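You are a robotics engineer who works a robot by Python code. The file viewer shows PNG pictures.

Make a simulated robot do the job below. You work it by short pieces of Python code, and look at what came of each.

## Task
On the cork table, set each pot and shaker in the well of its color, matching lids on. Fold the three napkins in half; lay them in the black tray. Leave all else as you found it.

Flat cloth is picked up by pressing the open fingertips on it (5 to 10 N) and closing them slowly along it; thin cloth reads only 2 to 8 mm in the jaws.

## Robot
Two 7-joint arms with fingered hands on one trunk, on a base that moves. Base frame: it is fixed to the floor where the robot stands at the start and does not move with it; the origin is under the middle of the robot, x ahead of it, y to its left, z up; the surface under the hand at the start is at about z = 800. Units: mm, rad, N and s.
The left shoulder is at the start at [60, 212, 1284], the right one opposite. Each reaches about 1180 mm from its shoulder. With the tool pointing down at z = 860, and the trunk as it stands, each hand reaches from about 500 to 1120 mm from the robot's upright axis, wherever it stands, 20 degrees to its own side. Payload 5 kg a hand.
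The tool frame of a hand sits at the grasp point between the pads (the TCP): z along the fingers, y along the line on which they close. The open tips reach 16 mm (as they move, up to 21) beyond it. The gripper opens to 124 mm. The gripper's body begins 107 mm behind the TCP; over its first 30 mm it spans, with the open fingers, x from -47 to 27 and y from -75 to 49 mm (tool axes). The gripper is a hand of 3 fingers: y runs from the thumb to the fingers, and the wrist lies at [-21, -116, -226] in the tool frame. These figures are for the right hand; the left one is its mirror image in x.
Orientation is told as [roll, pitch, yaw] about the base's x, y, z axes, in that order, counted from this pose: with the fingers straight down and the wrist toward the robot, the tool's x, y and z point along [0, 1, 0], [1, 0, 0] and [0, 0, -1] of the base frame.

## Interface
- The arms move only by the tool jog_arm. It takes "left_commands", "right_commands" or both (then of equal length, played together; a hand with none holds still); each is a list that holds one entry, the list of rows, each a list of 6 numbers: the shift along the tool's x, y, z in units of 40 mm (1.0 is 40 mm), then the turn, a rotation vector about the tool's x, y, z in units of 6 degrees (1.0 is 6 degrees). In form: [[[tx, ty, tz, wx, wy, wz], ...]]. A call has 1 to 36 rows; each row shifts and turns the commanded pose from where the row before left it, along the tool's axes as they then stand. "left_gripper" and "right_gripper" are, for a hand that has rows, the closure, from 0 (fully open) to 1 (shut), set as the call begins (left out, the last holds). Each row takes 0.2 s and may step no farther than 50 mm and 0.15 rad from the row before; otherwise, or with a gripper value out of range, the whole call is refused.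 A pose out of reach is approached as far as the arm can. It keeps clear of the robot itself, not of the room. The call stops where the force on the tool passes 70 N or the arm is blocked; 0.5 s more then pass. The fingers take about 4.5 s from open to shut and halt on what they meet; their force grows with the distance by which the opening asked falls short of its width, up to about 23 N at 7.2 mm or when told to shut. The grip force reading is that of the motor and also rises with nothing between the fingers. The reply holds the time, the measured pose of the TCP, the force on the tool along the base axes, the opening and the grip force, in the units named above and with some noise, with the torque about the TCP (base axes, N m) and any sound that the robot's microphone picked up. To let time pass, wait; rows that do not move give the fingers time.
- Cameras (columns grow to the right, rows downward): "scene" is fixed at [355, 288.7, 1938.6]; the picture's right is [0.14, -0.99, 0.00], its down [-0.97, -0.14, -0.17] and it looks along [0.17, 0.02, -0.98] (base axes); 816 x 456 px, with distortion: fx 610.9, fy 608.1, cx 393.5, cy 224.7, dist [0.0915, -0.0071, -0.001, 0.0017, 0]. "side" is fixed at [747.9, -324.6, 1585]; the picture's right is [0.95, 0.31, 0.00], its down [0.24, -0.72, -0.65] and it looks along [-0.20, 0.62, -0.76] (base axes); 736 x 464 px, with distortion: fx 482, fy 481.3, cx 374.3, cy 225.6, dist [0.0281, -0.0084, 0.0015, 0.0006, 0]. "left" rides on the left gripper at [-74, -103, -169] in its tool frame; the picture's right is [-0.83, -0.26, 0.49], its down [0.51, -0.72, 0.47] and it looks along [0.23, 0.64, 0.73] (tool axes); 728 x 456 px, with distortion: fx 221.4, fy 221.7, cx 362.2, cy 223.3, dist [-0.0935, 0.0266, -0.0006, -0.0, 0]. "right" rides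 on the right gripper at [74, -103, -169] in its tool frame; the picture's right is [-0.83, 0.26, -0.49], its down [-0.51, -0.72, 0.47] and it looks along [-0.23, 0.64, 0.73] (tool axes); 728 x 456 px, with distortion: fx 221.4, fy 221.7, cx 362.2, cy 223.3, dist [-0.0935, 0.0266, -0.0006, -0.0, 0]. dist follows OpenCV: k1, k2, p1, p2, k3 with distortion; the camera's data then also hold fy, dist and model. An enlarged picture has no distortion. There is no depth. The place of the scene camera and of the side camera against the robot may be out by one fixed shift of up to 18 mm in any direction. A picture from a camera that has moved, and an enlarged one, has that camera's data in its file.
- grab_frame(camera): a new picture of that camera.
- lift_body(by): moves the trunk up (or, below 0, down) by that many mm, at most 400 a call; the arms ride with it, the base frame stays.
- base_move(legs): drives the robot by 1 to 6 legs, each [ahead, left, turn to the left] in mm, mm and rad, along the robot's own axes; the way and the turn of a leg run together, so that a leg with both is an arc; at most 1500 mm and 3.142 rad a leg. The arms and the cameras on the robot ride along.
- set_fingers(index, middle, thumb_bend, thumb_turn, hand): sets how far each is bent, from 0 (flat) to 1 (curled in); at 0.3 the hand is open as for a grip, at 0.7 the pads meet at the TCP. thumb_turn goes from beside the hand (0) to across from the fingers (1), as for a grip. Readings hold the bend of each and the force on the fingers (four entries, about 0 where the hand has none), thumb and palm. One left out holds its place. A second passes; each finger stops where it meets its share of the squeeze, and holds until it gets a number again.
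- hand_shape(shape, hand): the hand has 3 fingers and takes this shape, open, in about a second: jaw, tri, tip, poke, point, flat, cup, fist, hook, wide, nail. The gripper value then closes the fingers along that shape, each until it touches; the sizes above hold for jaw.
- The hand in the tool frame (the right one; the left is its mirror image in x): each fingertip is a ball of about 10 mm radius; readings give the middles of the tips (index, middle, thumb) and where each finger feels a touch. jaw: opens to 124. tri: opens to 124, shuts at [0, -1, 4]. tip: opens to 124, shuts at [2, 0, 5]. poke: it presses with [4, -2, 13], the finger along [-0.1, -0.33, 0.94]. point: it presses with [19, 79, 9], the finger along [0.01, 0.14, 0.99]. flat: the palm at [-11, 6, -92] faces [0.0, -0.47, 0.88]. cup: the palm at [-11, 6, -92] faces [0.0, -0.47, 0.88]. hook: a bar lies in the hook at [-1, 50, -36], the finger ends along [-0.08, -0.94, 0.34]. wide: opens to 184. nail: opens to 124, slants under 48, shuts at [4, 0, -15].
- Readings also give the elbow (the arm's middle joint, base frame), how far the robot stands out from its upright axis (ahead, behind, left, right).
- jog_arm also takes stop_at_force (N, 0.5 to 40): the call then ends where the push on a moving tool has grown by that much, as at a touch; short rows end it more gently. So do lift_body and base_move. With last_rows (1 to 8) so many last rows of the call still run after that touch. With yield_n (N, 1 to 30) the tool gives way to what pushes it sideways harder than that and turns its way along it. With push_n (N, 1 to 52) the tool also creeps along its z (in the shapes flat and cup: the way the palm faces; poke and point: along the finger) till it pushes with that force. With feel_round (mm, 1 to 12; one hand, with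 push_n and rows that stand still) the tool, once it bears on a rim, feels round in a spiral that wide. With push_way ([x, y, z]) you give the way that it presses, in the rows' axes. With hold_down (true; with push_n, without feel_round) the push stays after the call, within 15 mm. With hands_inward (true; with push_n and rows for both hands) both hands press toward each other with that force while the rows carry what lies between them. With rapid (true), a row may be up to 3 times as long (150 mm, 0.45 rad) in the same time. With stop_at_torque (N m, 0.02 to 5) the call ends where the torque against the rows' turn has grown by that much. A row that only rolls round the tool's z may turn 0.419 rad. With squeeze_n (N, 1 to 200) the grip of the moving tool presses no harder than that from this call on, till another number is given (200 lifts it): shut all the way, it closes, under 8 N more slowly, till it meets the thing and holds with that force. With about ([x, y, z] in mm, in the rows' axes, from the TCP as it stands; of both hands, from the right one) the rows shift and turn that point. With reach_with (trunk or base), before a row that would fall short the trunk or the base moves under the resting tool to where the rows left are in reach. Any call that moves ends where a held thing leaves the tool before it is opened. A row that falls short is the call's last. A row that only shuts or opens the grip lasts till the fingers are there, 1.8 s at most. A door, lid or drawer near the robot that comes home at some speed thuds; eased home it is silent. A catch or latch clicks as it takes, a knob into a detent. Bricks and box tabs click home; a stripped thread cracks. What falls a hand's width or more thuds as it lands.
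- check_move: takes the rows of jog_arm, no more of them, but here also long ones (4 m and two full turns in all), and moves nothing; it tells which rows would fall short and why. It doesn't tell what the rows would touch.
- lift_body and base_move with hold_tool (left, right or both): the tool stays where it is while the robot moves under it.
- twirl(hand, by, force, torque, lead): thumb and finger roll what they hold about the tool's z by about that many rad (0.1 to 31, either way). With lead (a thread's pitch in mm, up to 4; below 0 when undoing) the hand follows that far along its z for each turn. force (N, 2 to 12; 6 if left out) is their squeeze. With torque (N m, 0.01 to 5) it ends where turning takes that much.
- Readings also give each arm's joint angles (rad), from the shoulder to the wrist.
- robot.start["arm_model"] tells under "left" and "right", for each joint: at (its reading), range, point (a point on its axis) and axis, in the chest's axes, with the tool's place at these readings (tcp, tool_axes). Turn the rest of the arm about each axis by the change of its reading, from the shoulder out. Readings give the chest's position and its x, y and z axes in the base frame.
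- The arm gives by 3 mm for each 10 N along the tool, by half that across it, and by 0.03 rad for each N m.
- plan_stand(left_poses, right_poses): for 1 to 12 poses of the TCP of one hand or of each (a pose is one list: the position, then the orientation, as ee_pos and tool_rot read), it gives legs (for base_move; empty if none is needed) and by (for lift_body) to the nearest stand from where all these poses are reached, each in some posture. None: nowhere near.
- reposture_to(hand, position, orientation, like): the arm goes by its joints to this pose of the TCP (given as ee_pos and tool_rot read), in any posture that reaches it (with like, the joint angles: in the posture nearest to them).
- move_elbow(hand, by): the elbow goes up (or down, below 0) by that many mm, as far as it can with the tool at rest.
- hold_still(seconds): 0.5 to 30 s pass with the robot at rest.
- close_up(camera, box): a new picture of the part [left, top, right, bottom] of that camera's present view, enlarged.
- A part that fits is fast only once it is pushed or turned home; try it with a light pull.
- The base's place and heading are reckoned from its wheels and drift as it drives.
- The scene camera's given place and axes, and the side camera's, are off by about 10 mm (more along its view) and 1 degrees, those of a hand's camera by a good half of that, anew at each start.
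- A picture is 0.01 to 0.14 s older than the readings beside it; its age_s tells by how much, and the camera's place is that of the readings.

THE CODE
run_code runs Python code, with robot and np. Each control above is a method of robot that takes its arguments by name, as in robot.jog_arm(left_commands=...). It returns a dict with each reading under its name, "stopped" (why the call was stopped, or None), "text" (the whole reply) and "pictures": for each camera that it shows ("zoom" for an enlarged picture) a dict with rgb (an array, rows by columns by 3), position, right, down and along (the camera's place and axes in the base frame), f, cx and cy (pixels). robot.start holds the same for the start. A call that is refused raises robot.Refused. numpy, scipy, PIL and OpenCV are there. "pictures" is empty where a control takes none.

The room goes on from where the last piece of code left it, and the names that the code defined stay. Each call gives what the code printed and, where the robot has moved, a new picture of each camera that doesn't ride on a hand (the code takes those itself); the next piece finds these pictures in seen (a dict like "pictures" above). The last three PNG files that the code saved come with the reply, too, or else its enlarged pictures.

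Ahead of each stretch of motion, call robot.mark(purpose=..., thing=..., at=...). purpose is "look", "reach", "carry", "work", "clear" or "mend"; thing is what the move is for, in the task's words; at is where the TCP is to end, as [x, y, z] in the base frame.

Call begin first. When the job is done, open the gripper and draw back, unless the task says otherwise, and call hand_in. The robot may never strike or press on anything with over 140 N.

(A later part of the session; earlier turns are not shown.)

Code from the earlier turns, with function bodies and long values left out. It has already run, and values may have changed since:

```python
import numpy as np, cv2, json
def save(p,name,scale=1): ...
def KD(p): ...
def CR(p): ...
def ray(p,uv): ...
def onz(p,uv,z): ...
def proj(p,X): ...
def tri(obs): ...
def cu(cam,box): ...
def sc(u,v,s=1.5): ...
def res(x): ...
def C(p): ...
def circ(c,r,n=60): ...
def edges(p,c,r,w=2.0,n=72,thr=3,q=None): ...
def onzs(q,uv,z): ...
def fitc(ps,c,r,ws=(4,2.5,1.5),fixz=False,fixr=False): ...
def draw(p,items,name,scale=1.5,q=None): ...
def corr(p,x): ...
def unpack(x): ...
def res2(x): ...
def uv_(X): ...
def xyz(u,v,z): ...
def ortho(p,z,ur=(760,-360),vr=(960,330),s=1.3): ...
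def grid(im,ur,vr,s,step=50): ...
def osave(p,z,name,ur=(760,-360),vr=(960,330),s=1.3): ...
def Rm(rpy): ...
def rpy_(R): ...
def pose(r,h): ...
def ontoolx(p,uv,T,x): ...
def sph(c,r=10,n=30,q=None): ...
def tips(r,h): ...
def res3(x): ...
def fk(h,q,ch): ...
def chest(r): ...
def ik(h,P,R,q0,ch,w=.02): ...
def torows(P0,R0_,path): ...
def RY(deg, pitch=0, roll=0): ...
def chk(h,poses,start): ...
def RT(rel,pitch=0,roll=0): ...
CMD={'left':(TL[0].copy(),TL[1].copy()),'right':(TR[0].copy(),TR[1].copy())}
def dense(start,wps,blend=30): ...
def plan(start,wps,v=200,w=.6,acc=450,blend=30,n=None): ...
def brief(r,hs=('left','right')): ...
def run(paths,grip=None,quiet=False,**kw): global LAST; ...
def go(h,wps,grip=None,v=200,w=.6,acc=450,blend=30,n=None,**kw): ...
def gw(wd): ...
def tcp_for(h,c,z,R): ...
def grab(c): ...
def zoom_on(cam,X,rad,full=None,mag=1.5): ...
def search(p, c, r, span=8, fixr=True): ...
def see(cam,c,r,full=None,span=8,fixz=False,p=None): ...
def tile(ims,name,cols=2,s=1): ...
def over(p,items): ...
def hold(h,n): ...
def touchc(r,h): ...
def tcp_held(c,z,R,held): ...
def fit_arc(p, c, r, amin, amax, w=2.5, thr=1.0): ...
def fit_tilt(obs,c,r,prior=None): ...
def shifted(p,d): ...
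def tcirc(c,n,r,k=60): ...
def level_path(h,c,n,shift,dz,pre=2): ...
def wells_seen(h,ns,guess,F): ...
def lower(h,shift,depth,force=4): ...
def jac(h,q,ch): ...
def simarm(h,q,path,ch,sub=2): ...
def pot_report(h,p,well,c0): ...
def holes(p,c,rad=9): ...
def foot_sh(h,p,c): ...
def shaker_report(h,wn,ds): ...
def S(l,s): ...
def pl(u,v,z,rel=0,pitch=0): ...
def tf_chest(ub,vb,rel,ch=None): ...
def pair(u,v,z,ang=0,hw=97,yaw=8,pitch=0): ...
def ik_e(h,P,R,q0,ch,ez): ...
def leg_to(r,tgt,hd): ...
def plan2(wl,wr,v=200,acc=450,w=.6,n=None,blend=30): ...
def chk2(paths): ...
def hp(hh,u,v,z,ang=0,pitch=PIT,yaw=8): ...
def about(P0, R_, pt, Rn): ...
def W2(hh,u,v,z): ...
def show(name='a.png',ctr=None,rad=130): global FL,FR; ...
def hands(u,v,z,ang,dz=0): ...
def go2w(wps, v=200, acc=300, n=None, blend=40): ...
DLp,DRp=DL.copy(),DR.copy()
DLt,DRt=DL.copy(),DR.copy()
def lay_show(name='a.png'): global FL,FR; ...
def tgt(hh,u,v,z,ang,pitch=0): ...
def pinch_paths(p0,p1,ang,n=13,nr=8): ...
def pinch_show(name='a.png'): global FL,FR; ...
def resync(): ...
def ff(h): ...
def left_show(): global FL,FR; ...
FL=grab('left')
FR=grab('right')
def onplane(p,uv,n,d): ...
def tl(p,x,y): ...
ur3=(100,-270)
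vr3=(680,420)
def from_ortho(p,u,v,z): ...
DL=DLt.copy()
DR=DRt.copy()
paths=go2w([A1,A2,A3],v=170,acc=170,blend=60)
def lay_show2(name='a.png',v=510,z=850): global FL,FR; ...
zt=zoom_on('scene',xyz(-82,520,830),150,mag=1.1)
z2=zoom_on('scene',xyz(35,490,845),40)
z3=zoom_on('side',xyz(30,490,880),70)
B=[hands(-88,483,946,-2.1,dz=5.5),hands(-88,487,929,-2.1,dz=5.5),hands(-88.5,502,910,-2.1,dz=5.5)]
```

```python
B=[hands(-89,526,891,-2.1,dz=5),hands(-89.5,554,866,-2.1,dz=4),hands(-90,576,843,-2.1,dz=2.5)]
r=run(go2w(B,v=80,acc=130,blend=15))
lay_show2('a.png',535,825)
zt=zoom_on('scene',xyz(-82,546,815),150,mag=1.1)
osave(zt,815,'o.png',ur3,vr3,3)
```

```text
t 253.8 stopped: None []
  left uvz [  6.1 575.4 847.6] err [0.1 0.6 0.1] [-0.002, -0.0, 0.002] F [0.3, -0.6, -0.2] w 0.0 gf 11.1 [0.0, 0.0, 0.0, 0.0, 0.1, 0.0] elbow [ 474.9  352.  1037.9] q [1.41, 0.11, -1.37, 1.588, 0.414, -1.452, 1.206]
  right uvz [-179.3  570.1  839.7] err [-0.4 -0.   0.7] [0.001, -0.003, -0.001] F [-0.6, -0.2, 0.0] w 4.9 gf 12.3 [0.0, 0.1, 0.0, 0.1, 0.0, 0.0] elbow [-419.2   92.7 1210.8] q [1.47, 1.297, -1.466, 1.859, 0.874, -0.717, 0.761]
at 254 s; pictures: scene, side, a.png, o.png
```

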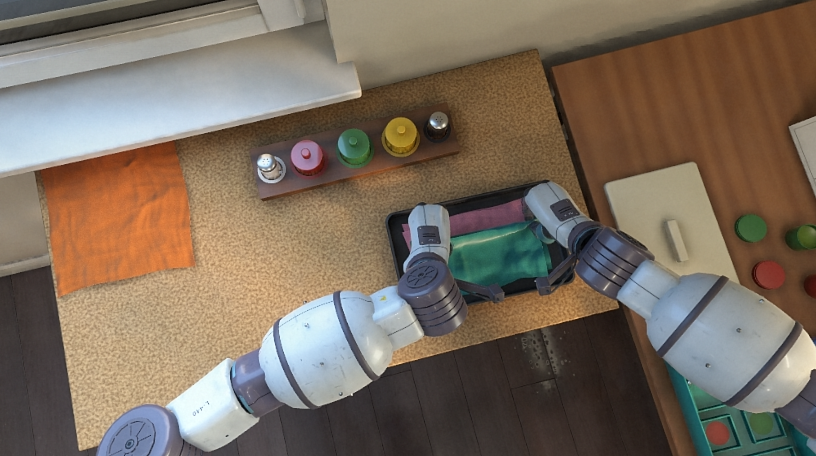

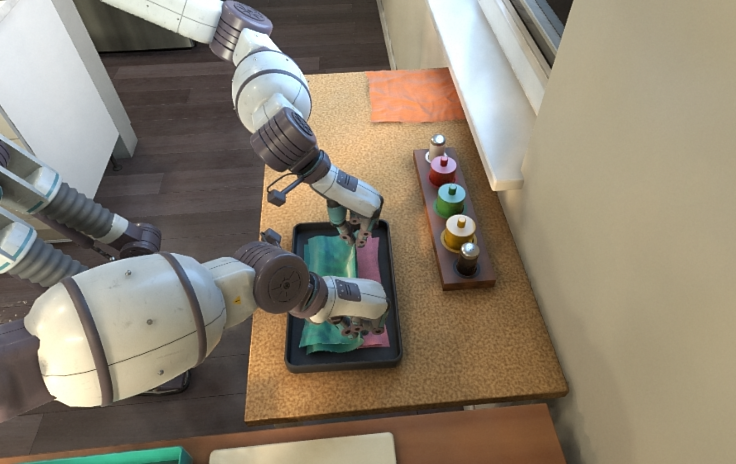

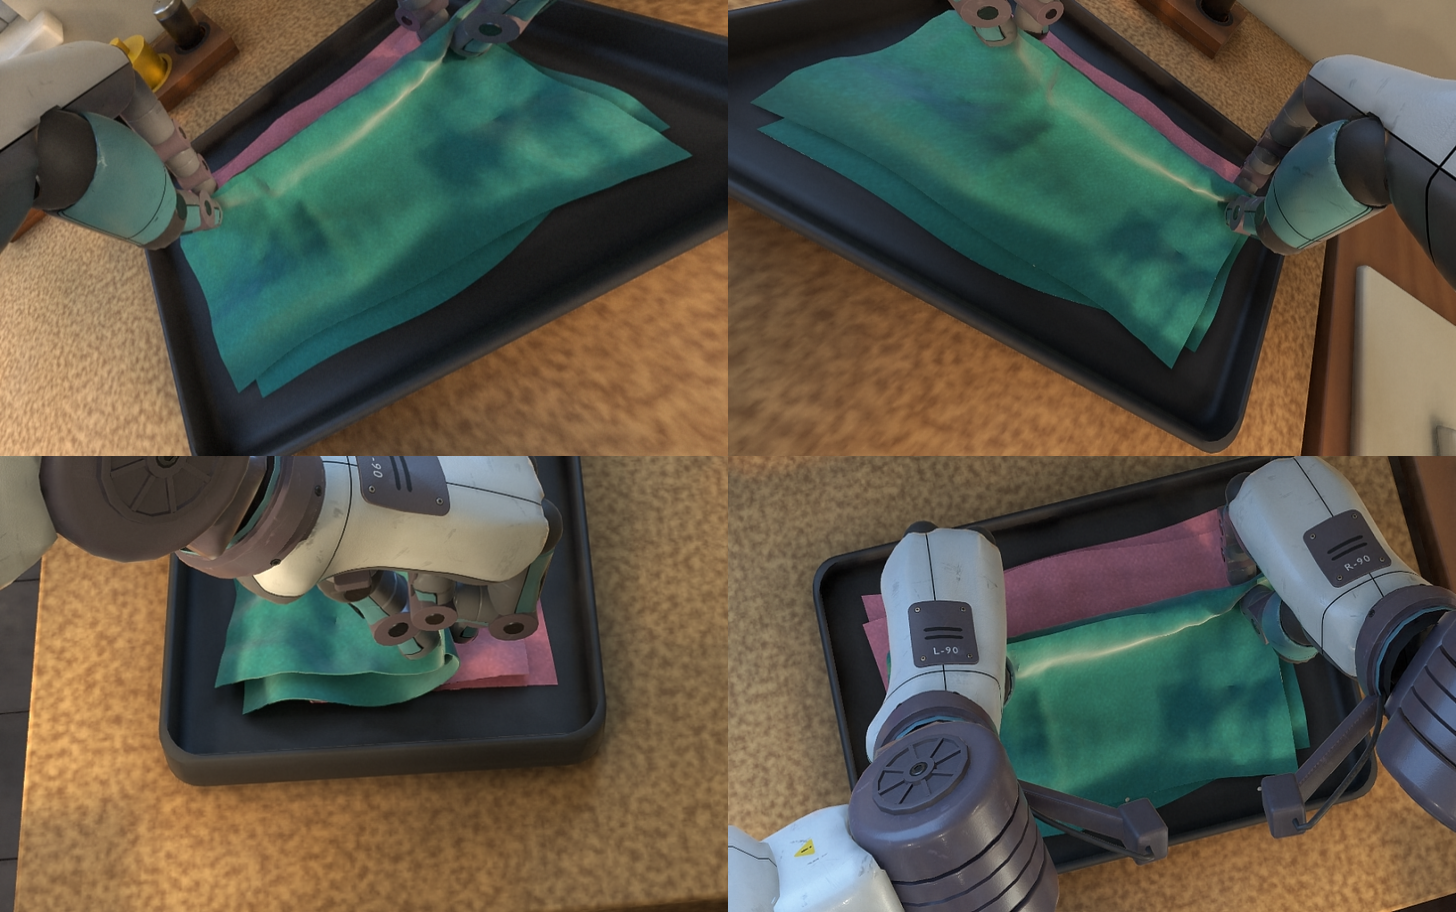

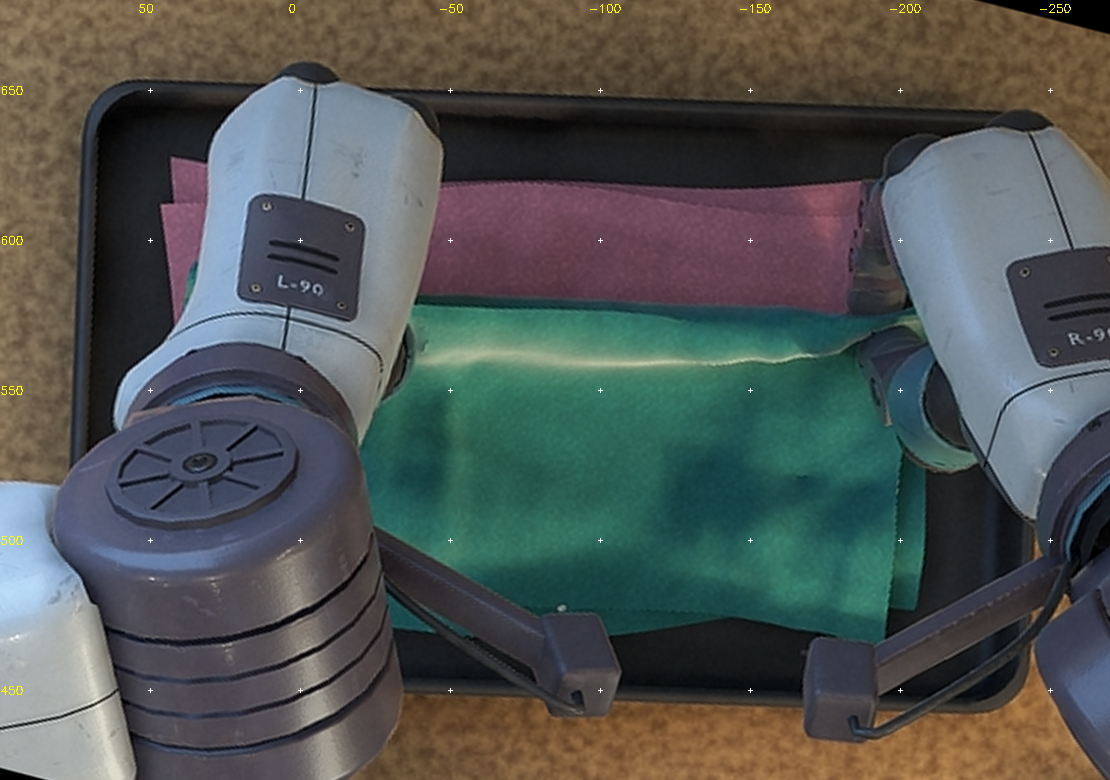

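```python
E=hands(-90.3,584,841,-2.1,dz=2)
robot.mark(purpose='clear',thing='teal napkin',at=(E['left'][0]+[0,0,50]).tolist())
r=run(go2w([E],v=40,acc=130))
r=run({h:hold(h,5) for h in CMD},grip=gw(30))
lay_show2('a.png',555,825)
```

```text
t 254.9 stopped: None []
  left uvz [  5.  582.8 845.4] err [-0.  -0.4  0.4] [-0.002, -0.0, 0.002] F [0.2, -0.5, -0.3] w 0.0 gf 11.9 [0.0, 0.0, 0.0, 0.0, 0.1, 0.1] elbow [ 472.4  353.  1039. ] q [1.41, 0.105, -1.367, 1.566, 0.414, -1.438, 1.196]
  right uvz [-179.6  577.6  838.5] err [-0.9 -0.2  1. ] [0.001, -0.003, -0.001] F [-0.3, -0.2, 0.0] w 4.9 gf 12.2 [0.0, 0.1, 0.0, 0.0, 0.0, 0.0] elbow [-416.3   98.6 1209.1] q [1.471, 1.283, -1.463, 1.838, 0.883, -0.717, 0.75]
t 256.6 stopped: None []
  left uvz [  5.1 582.9 845.2] err [-0.  -0.3  0.2] [-0.002, -0.0, 0.002] F [0.2, -0.5, -0.2] w 29.3 gf 0.0 [0.0, 0.0, 0.0, 0.1, 0.1, 0.1] elbow [ 472.4  353.  1039. ] q [1.41, 0.105, -1.367, 1.567, 0.414, -1.438, 1.197]
  right uvz [-179.6  577.7  838.2] err [-0.8 -0.2  0.7] [0.001, -0.003, -0.001] F [-0.5, -0.1, -0.1] w 29.6 gf 0.1 [0.0, 0.1, 0.0, 0.0, 0.0, 0.0] elbow [-416.3   98.6 1209.1] q [1.471, 1.283, -1.463, 1.838, 0.883, -0.717, 0.75]
at 257 s; pictures: scene, side, a.png
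```

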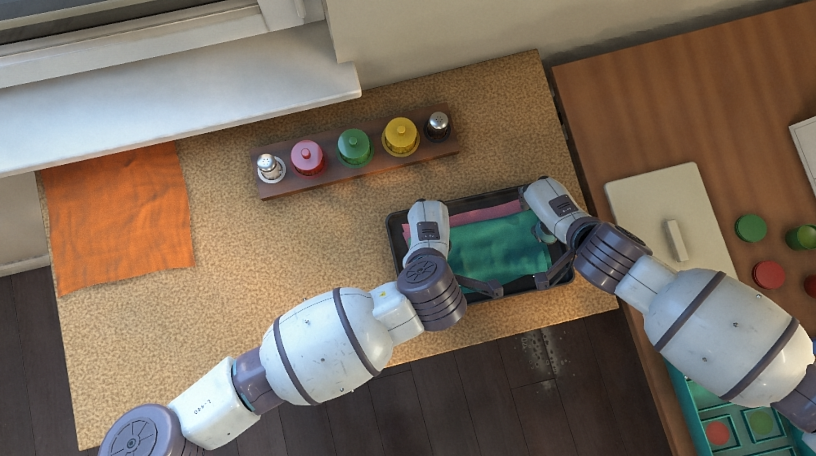

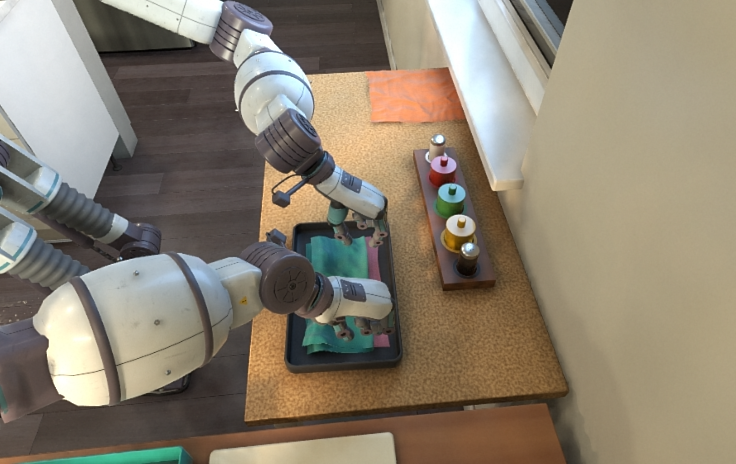

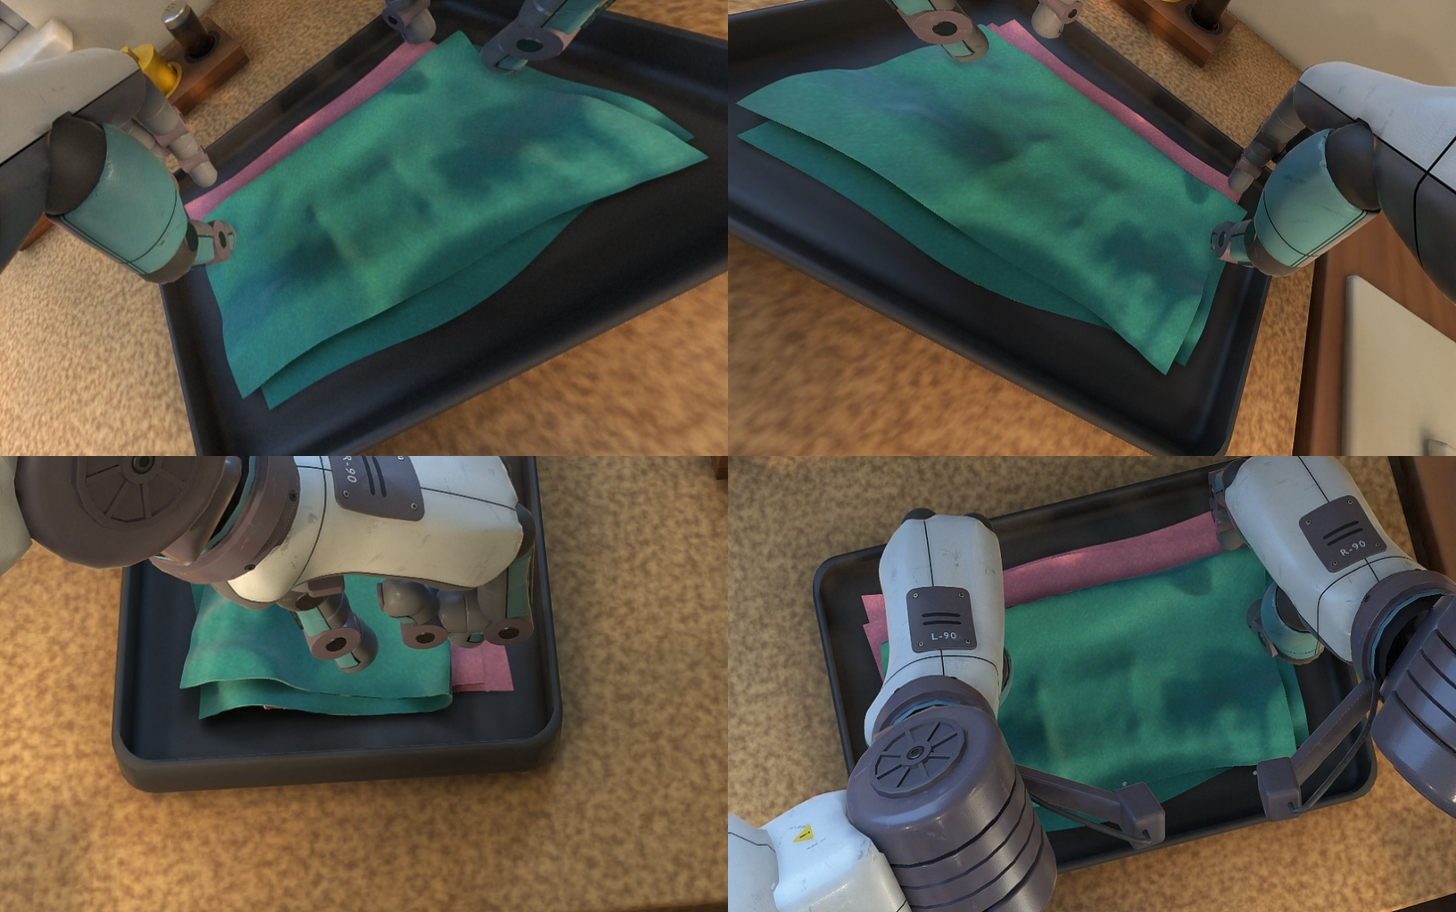

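```python
def plane_view(p,O,ex,ey,xr,yr,s=3):
    xs=np.arange(xr[0],xr[1],1/s); ys=np.arange(yr[0],yr[1],1/s); xx,yy=np.meshgrid(xs,ys)
    P=O+xx[...,None]*ex+yy[...,None]*ey; q=C(p); c=(P.reshape(-1,3)-q['position'])@CR(q); K,D=KD(q)
    x=c[:,0]/c[:,2];y=c[:,1]/c[:,2];r2=x*x+y*y;k=1+D[0]*r2+D[1]*r2*r2
    mx=(K[0,0]*x*k+K[0,2]).reshape(xx.shape).astype('f4'); my=(K[1,1]*y*k+K[1,2]).reshape(xx.shape).astype('f4')
    im=cv2.remap(p['rgb'],mx,my,cv2.INTER_CUBIC)
    for x_ in range(int(np.ceil(xr[0]/20))*20,xr[1],20):
        cv2.putText(im,str(x_),(int((x_-xr[0])*s)-10,12),0,.38,(255,255,0),1)
        for y_ in range(int(np.ceil(yr[0]/20))*20,yr[1],20):
            cv2.drawMarker(im,(int((x_-xr[0])*s),int((y_-yr[0])*s)),(255,255,255),cv2.MARKER_CROSS,5,1); cv2.putText(im,str(y_),(0,int((y_-yr[0])*s)+4),0,.38,(255,255,0),1)
    return im
Pr,Rr=pose(r,'right'); Pl,Rl=pose(r,'left')
i1=plane_view(shifted(FL,DL-DR),Pr,Rr[:,1],Rr[:,2],(-100,110),(-170,30)); i2=plane_view(shifted(FR,DR-DL),Pl,Rl[:,1],Rl[:,2],(-100,110),(-170,30))
save(np.hstack([i1,i2]),'a.png')
DLo=DLp.copy(); DRo=DRp.copy()
def H2(u,v,z,ang,f,dz=0):
    global DL,DR
    a,b=DL,DR; DL=DLt*(1-f)+DLo*f; DR=DRt*(1-f)+DRo*f; o=hands(u,v,z,ang,dz); DL,DR=a,b; return o
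HWc=97.5
C1=H2(-90,584,885,-2.1,0); C2=H2(100,600,900,-1.5,.3); C3=H2(440,625,890,-1,.8); C4=H2(547,735,868,-1,1)
paths=plan2([C1['left']+(25,),C2['left']+(80,),C3['left']+(80,),C4['left']],[C1['right']+(25,),C2['right']+(80,),C3['right']+(80,),C4['right']],v=230,acc=300)
print(len(paths['left']),chk2(paths))
fin=H2(547,783,816,-1,1)
p2={h:paths[h]+[fin[h]] for h in paths}; print(chk2(p2))
print([np.round(uv_(a[0]),0).tolist() for a in paths['right']])
```

```text
20 every row is in reach
every row is in reach
[[-180.0, 578.0, 843.0], [-180.0, 578.0, 860.0], [-167.0, 579.0, 883.0], [-128.0, 582.0, 888.0], [-83.0, 586.0, 891.0], [-38.0, 589.0, 894.0], [6.0, 592.0, 896.0], [51.0, 595.0, 897.0], [95.0, 598.0, 896.0], [140.0, 601.0, 895.0], [185.0, 604.0, 893.0], [229.0, 606.0, 892.0], [274.0, 609.0, 891.0], [318.0, 617.0, 889.0], [359.0, 634.0, 885.0], [396.0, 659.0, 879.0], [424.0, 686.0, 874.0], [444.0, 706.0, 870.0], [456.0, 718.0, 867.0], [460.0, 722.0, 866.0]]
at 257 s; pictures: scene, side, a.png
```

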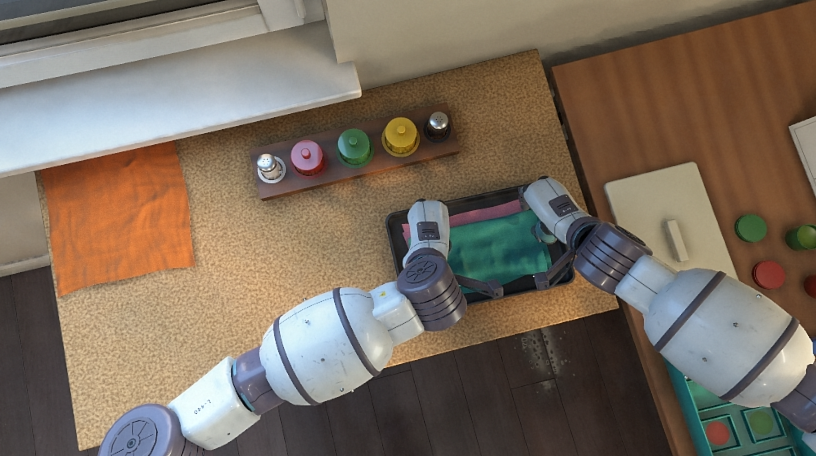

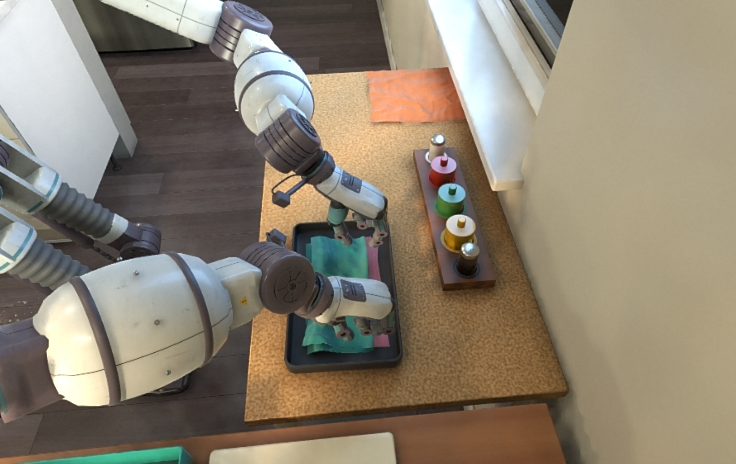

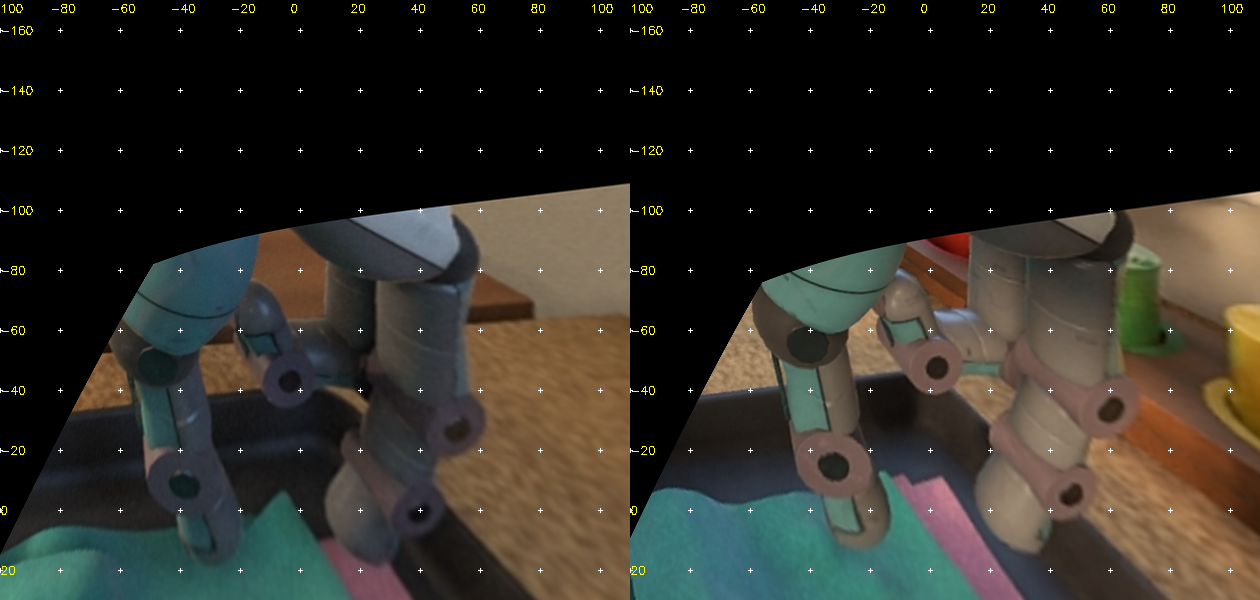

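```python
robot.mark(purpose='reach',thing='orange napkin',at=fin['left'][0].tolist())
r=run(paths,grip=gw(76))
DL=DLo.copy(); DR=DRo.copy()
FL=grab('left');FR=grab('right')
ur=(730,370);vr=(950,610)
oL=grid(ortho(FL,804+DL[2],ur,vr,2),ur,vr,2); oR=grid(ortho(FR,804+DR[2],ur,vr,2),ur,vr,2)
save(np.hstack([oL,oR]),'o.png')
tile([FL['rgb'],FR['rgb']],'a.png')
zt=zoom_on('scene',xyz(-82,546,815),150,mag=1.1)
osave(zt,815,'b.png',ur3,vr3,3)
print(r['left_fingertips'],r['right_fingertips'],uv_(r['chest position']))
```

```text
t 261.1 stopped: None []
  left uvz [649.  728.7 863.4] err [0.2 0.7 0.4] [-0.002, -0.0, 0.002] F [0.5, -0.7, 0.3] w 75.6 gf 0.1 [0.0, 0.0, 0.1, 0.0, 0.1, 0.0] elbow [ 831.6  202.  1142.9] q [1.422, 0.969, -1.169, 1.433, 1.079, -0.85, 0.342]
  right uvz [459.4 722.5 867. ] err [ 0.2 -0.   0.5] [0.0, 0.004, 0.001] F [-0.7, -0.2, 0.0] w 77.1 gf 0.1 [0.0, 0.1, 0.1, 0.0, 0.0, 0.1] elbow [  37.5  395.5 1122.1] q [1.611, 0.066, -1.449, 1.213, 0.63, -1.216, 1.129]
[[-0.4, 46.6, 5.7], [12.9, -4.0, -57.0], [0.4, -49.3, 4.2]] [[0.1, 48.3, 5.3], [-12.8, -3.8, -57.2], [-0.3, -50.1, 4.4]] [ 242.9  -75.4 1293.9]
at 261 s; pictures: scene, side, o.png, a.png, b.png
```

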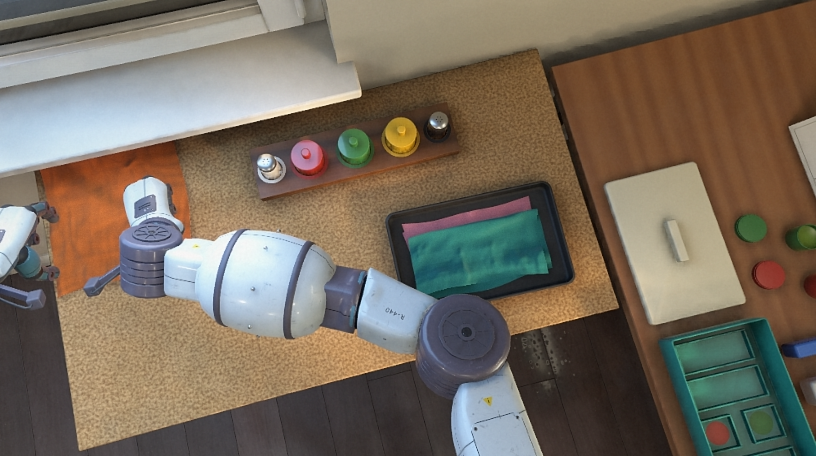

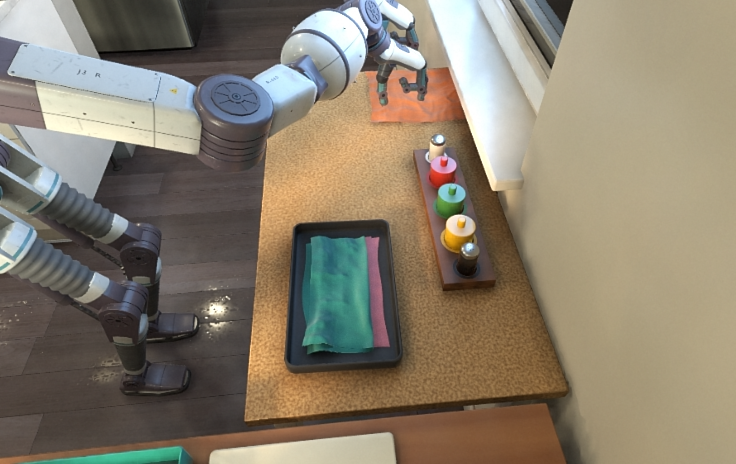

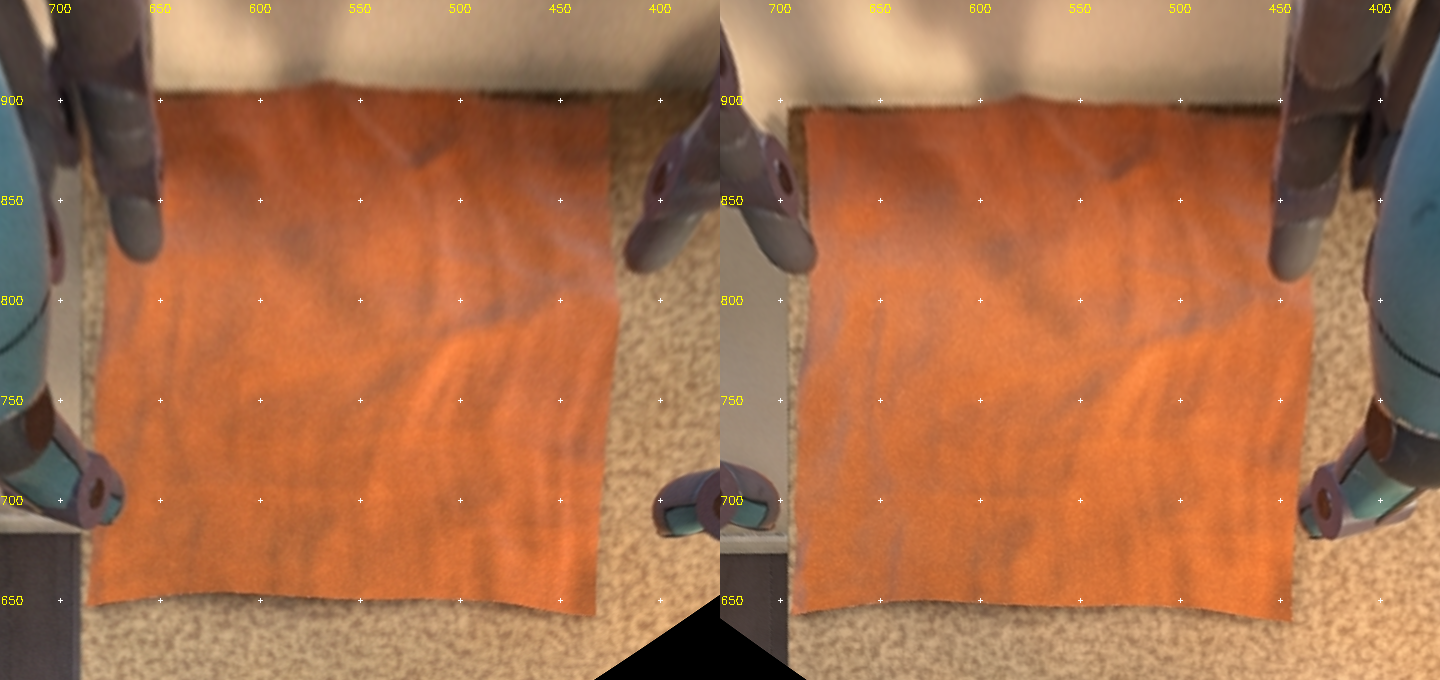

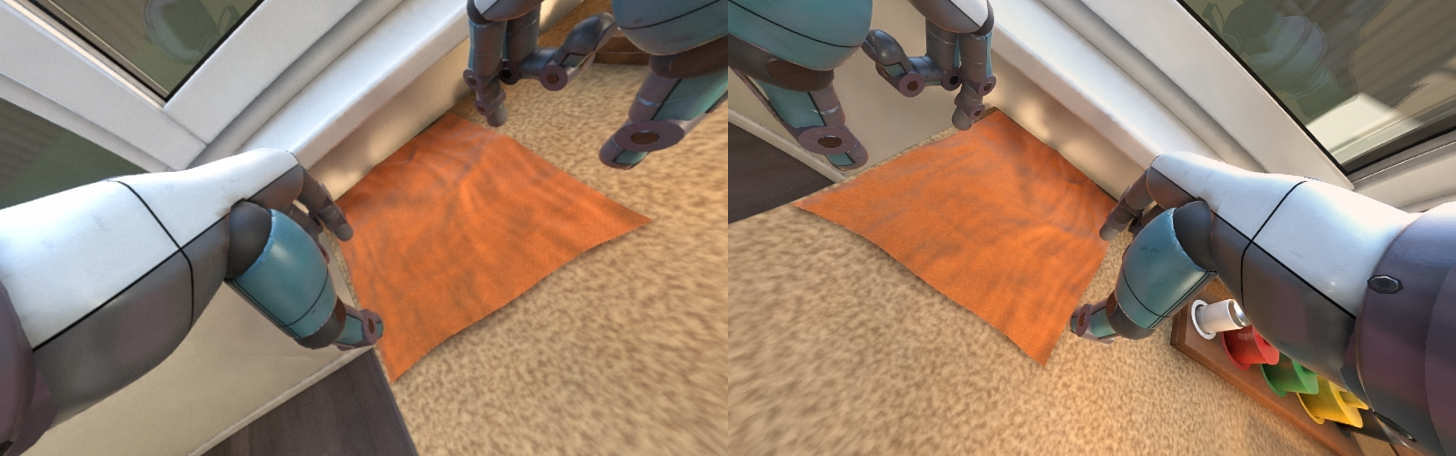

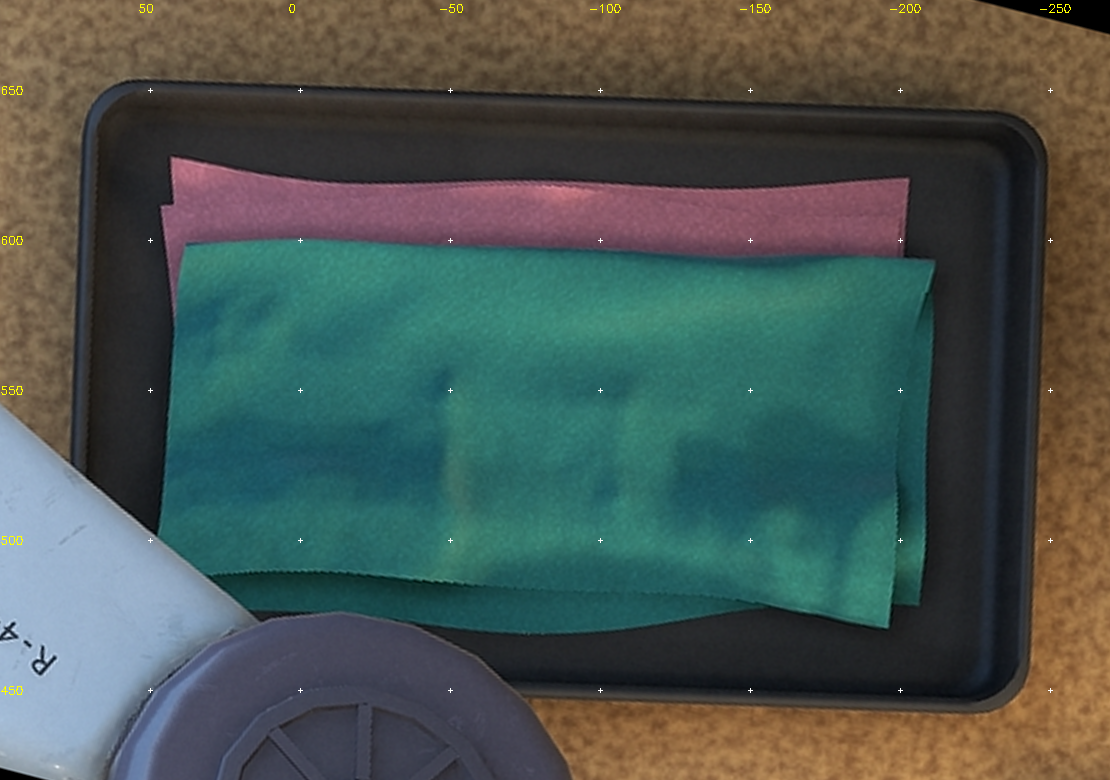

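```python
angO=-1.5
TL=hp('left',650,779,819,ang=angO,pitch=0); TR=hp('right',463,770,823,ang=angO,pitch=0)
ML=hp('left',650,776,836,ang=angO,pitch=0); MR=hp('right',463,767,840,ang=angO,pitch=0)
robot.mark(purpose='reach',thing='orange napkin',at=(TL[0]-[0,0,6]).tolist())
r=run(plan2([ML+(15,),TL],[MR+(15,),TR],v=80,acc=160))
if max(np.linalg.norm(r[h+'_wrist_force']) for h in CMD)<3:
    r=run({h:hold(h,5) for h in CMD},push_n=7)
print(r['left_fingertips'],r['right_fingertips'],r['left_torque'],r['right_torque'])
print([l for l in r['text'].splitlines() if 'touch' in l or 'push' in l])
FL=grab('left');FR=grab('right')
tile([FL['rgb'],FR['rgb'],zoom_on('side',xyz(480,810,860),80)['rgb'],zoom_on('scene',xyz(500,800,850),110)['rgb']],'a.png')
```

```text
t 263.0 stopped: None []
  left uvz [649.8 779.9 819.4] err [0.9 0.2 0.4] [0.0, -0.002, 0.003] F [0.3, -0.4, 0.0] w 75.6 gf 0.0 [0.0, 0.0, 0.0, 0.0, 0.0, 0.0] elbow [ 788.8  243.5 1118.9] q [1.424, 0.834, -1.166, 1.197, 1.121, -0.791, 0.202]
  right uvz [462.7 769.9 823.6] err [ 0.  -0.3  0.6] [-0.002, -0.001, 0.002] F [-0.7, -0.3, 0.0] w 77.1 gf 0.1 [0.0, 0.0, 0.0, 0.0, 0.1, 0.0] elbow [  81.6  389.4 1114. ] q [1.593, -0.026, -1.459, 0.956, 0.641, -1.075, 1.049]
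t 264.4 stopped: None []
  left uvz [649.6 779.5 811.1] err [ 0.6 -0.2 -7.9] [0.001, -0.003, 0.005] F [0.5, 0.0, 6.8] w 75.6 gf 0.1 [2.9, 0.0, 0.1, 0.1, 0.7, 0.1] elbow [ 785.2  244.2 1114.3] q [1.414, 0.826, -1.164, 1.182, 1.119, -0.777, 0.195]
  right uvz [462.8 769.3 814.8] err [-0.6 -0.5 -8.2] [-0.002, 0.003, 0.001] F [0.5, 0.7, 8.2] w 73.7 gf 0.1 [1.0, 0.0, 0.1, 0.1, 2.0, 0.1] elbow [  85.8  386.8 1110.2] q [1.581, -0.035, -1.456, 0.934, 0.637, -1.059, 1.042]
[[-0.4, 48.0, 5.4], [12.9, -4.0, -57.0], [0.4, -49.3, 4.2]] [[0.5, 48.1, 4.1], [-12.8, -3.8, -57.2], [0.1, -48.1, 4.5]] [0.04, 0.12, 0.03] [-0.14, 0.19, -0.05]
['left_touch: [[-4.0, 52.4, 15.8], -, [-4.8, -54.8, 16.7]]', 'right_touch: [[4.5, 52.3, 15.0], -, [5.7, -54.2, 14.5]]']
at 264 s; pictures: scene, side, a.png
```

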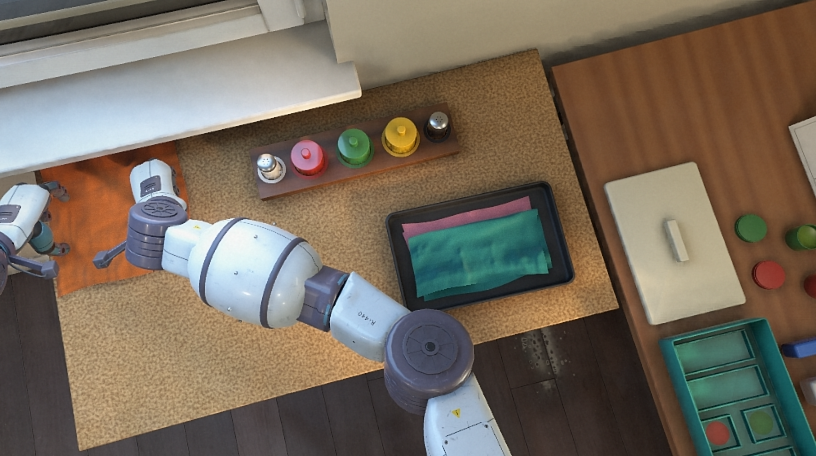

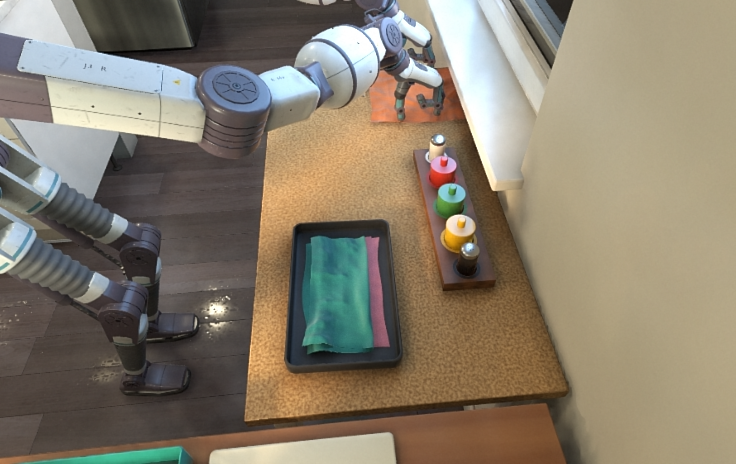

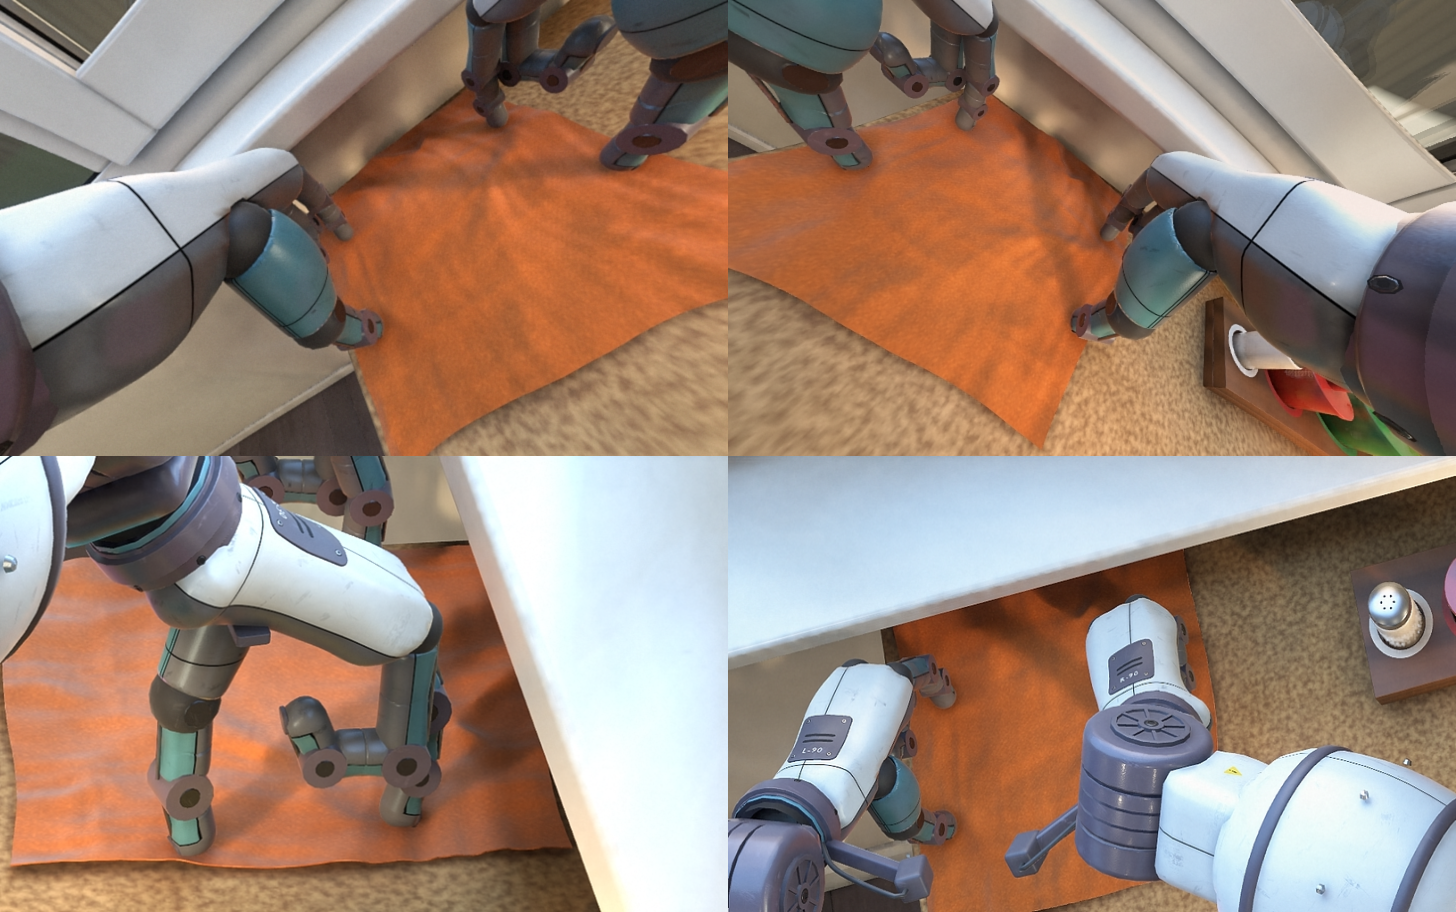

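```python
robot.mark(purpose='work',thing='orange napkin',at=CMD['left'][0].tolist())
r=run(pinch_paths({'left':0,'right':-.1},{'left':.6,'right':.1},angO,n=20,nr=12),grip=1,push_n=7,squeeze_n=12)
print(r['left_fingertips'],r['right_fingertips'],r['left_torque'],r['right_torque'])
print([l for l in r['text'].splitlines() if 'touch' in l or 'push' in l])
pinch_show('a.png')
oL=grid(ortho(FL,806+DL[2],ur,vr,2),ur,vr,2); oR=grid(ortho(FR,805+DR[2],ur,vr,2),ur,vr,2)
save(np.hstack([oL,oR]),'o.png')
```

```text
t 267.6 stopped: stopped in row 14 (left hand): the held thing left the tool; the commanded pose is now the measured one []
  left uvz [650.4 779.1 809.9] err [-0.5  0.6 -1.2] [-0.003, 0.013, 0.001] F [-0.3, -0.4, 0.0] w 30.8 gf 11.8 [0.1, 0.0, 0.1, 0.0, 0.3, 0.0] elbow [ 786.6  243.6 1114.1] q [1.414, 0.829, -1.162, 1.185, 1.122, -0.784, 0.19]
  right uvz [463.6 771.9 816.1] err [2.1 1.8 1.3] [-0.0, -0.004, 0.001] F [1.4, 0.5, 3.2] w 42.9 gf 0.1 [2.8, 0.0, 0.0, 0.1, 0.0, 0.0] elbow [  85.4  387.6 1110. ] q [1.583, -0.033, -1.456, 0.941, 0.625, -1.061, 1.049]
[[-3.0, 13.3, 1.6], [12.4, -4.7, -68.6], [-1.0, -20.3, 1.2]] [[1.5, 31.1, 5.8], [-12.8, -3.8, -57.2], [-0.5, -34.8, 4.3]] [0.06, -0.04, 0.04] [0.11, -0.18, -0.04]
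['right_touch: [[4.0, 34.5, 16.7], -, -]']
at 269 s; pictures: scene, side, a.png, o.png
```

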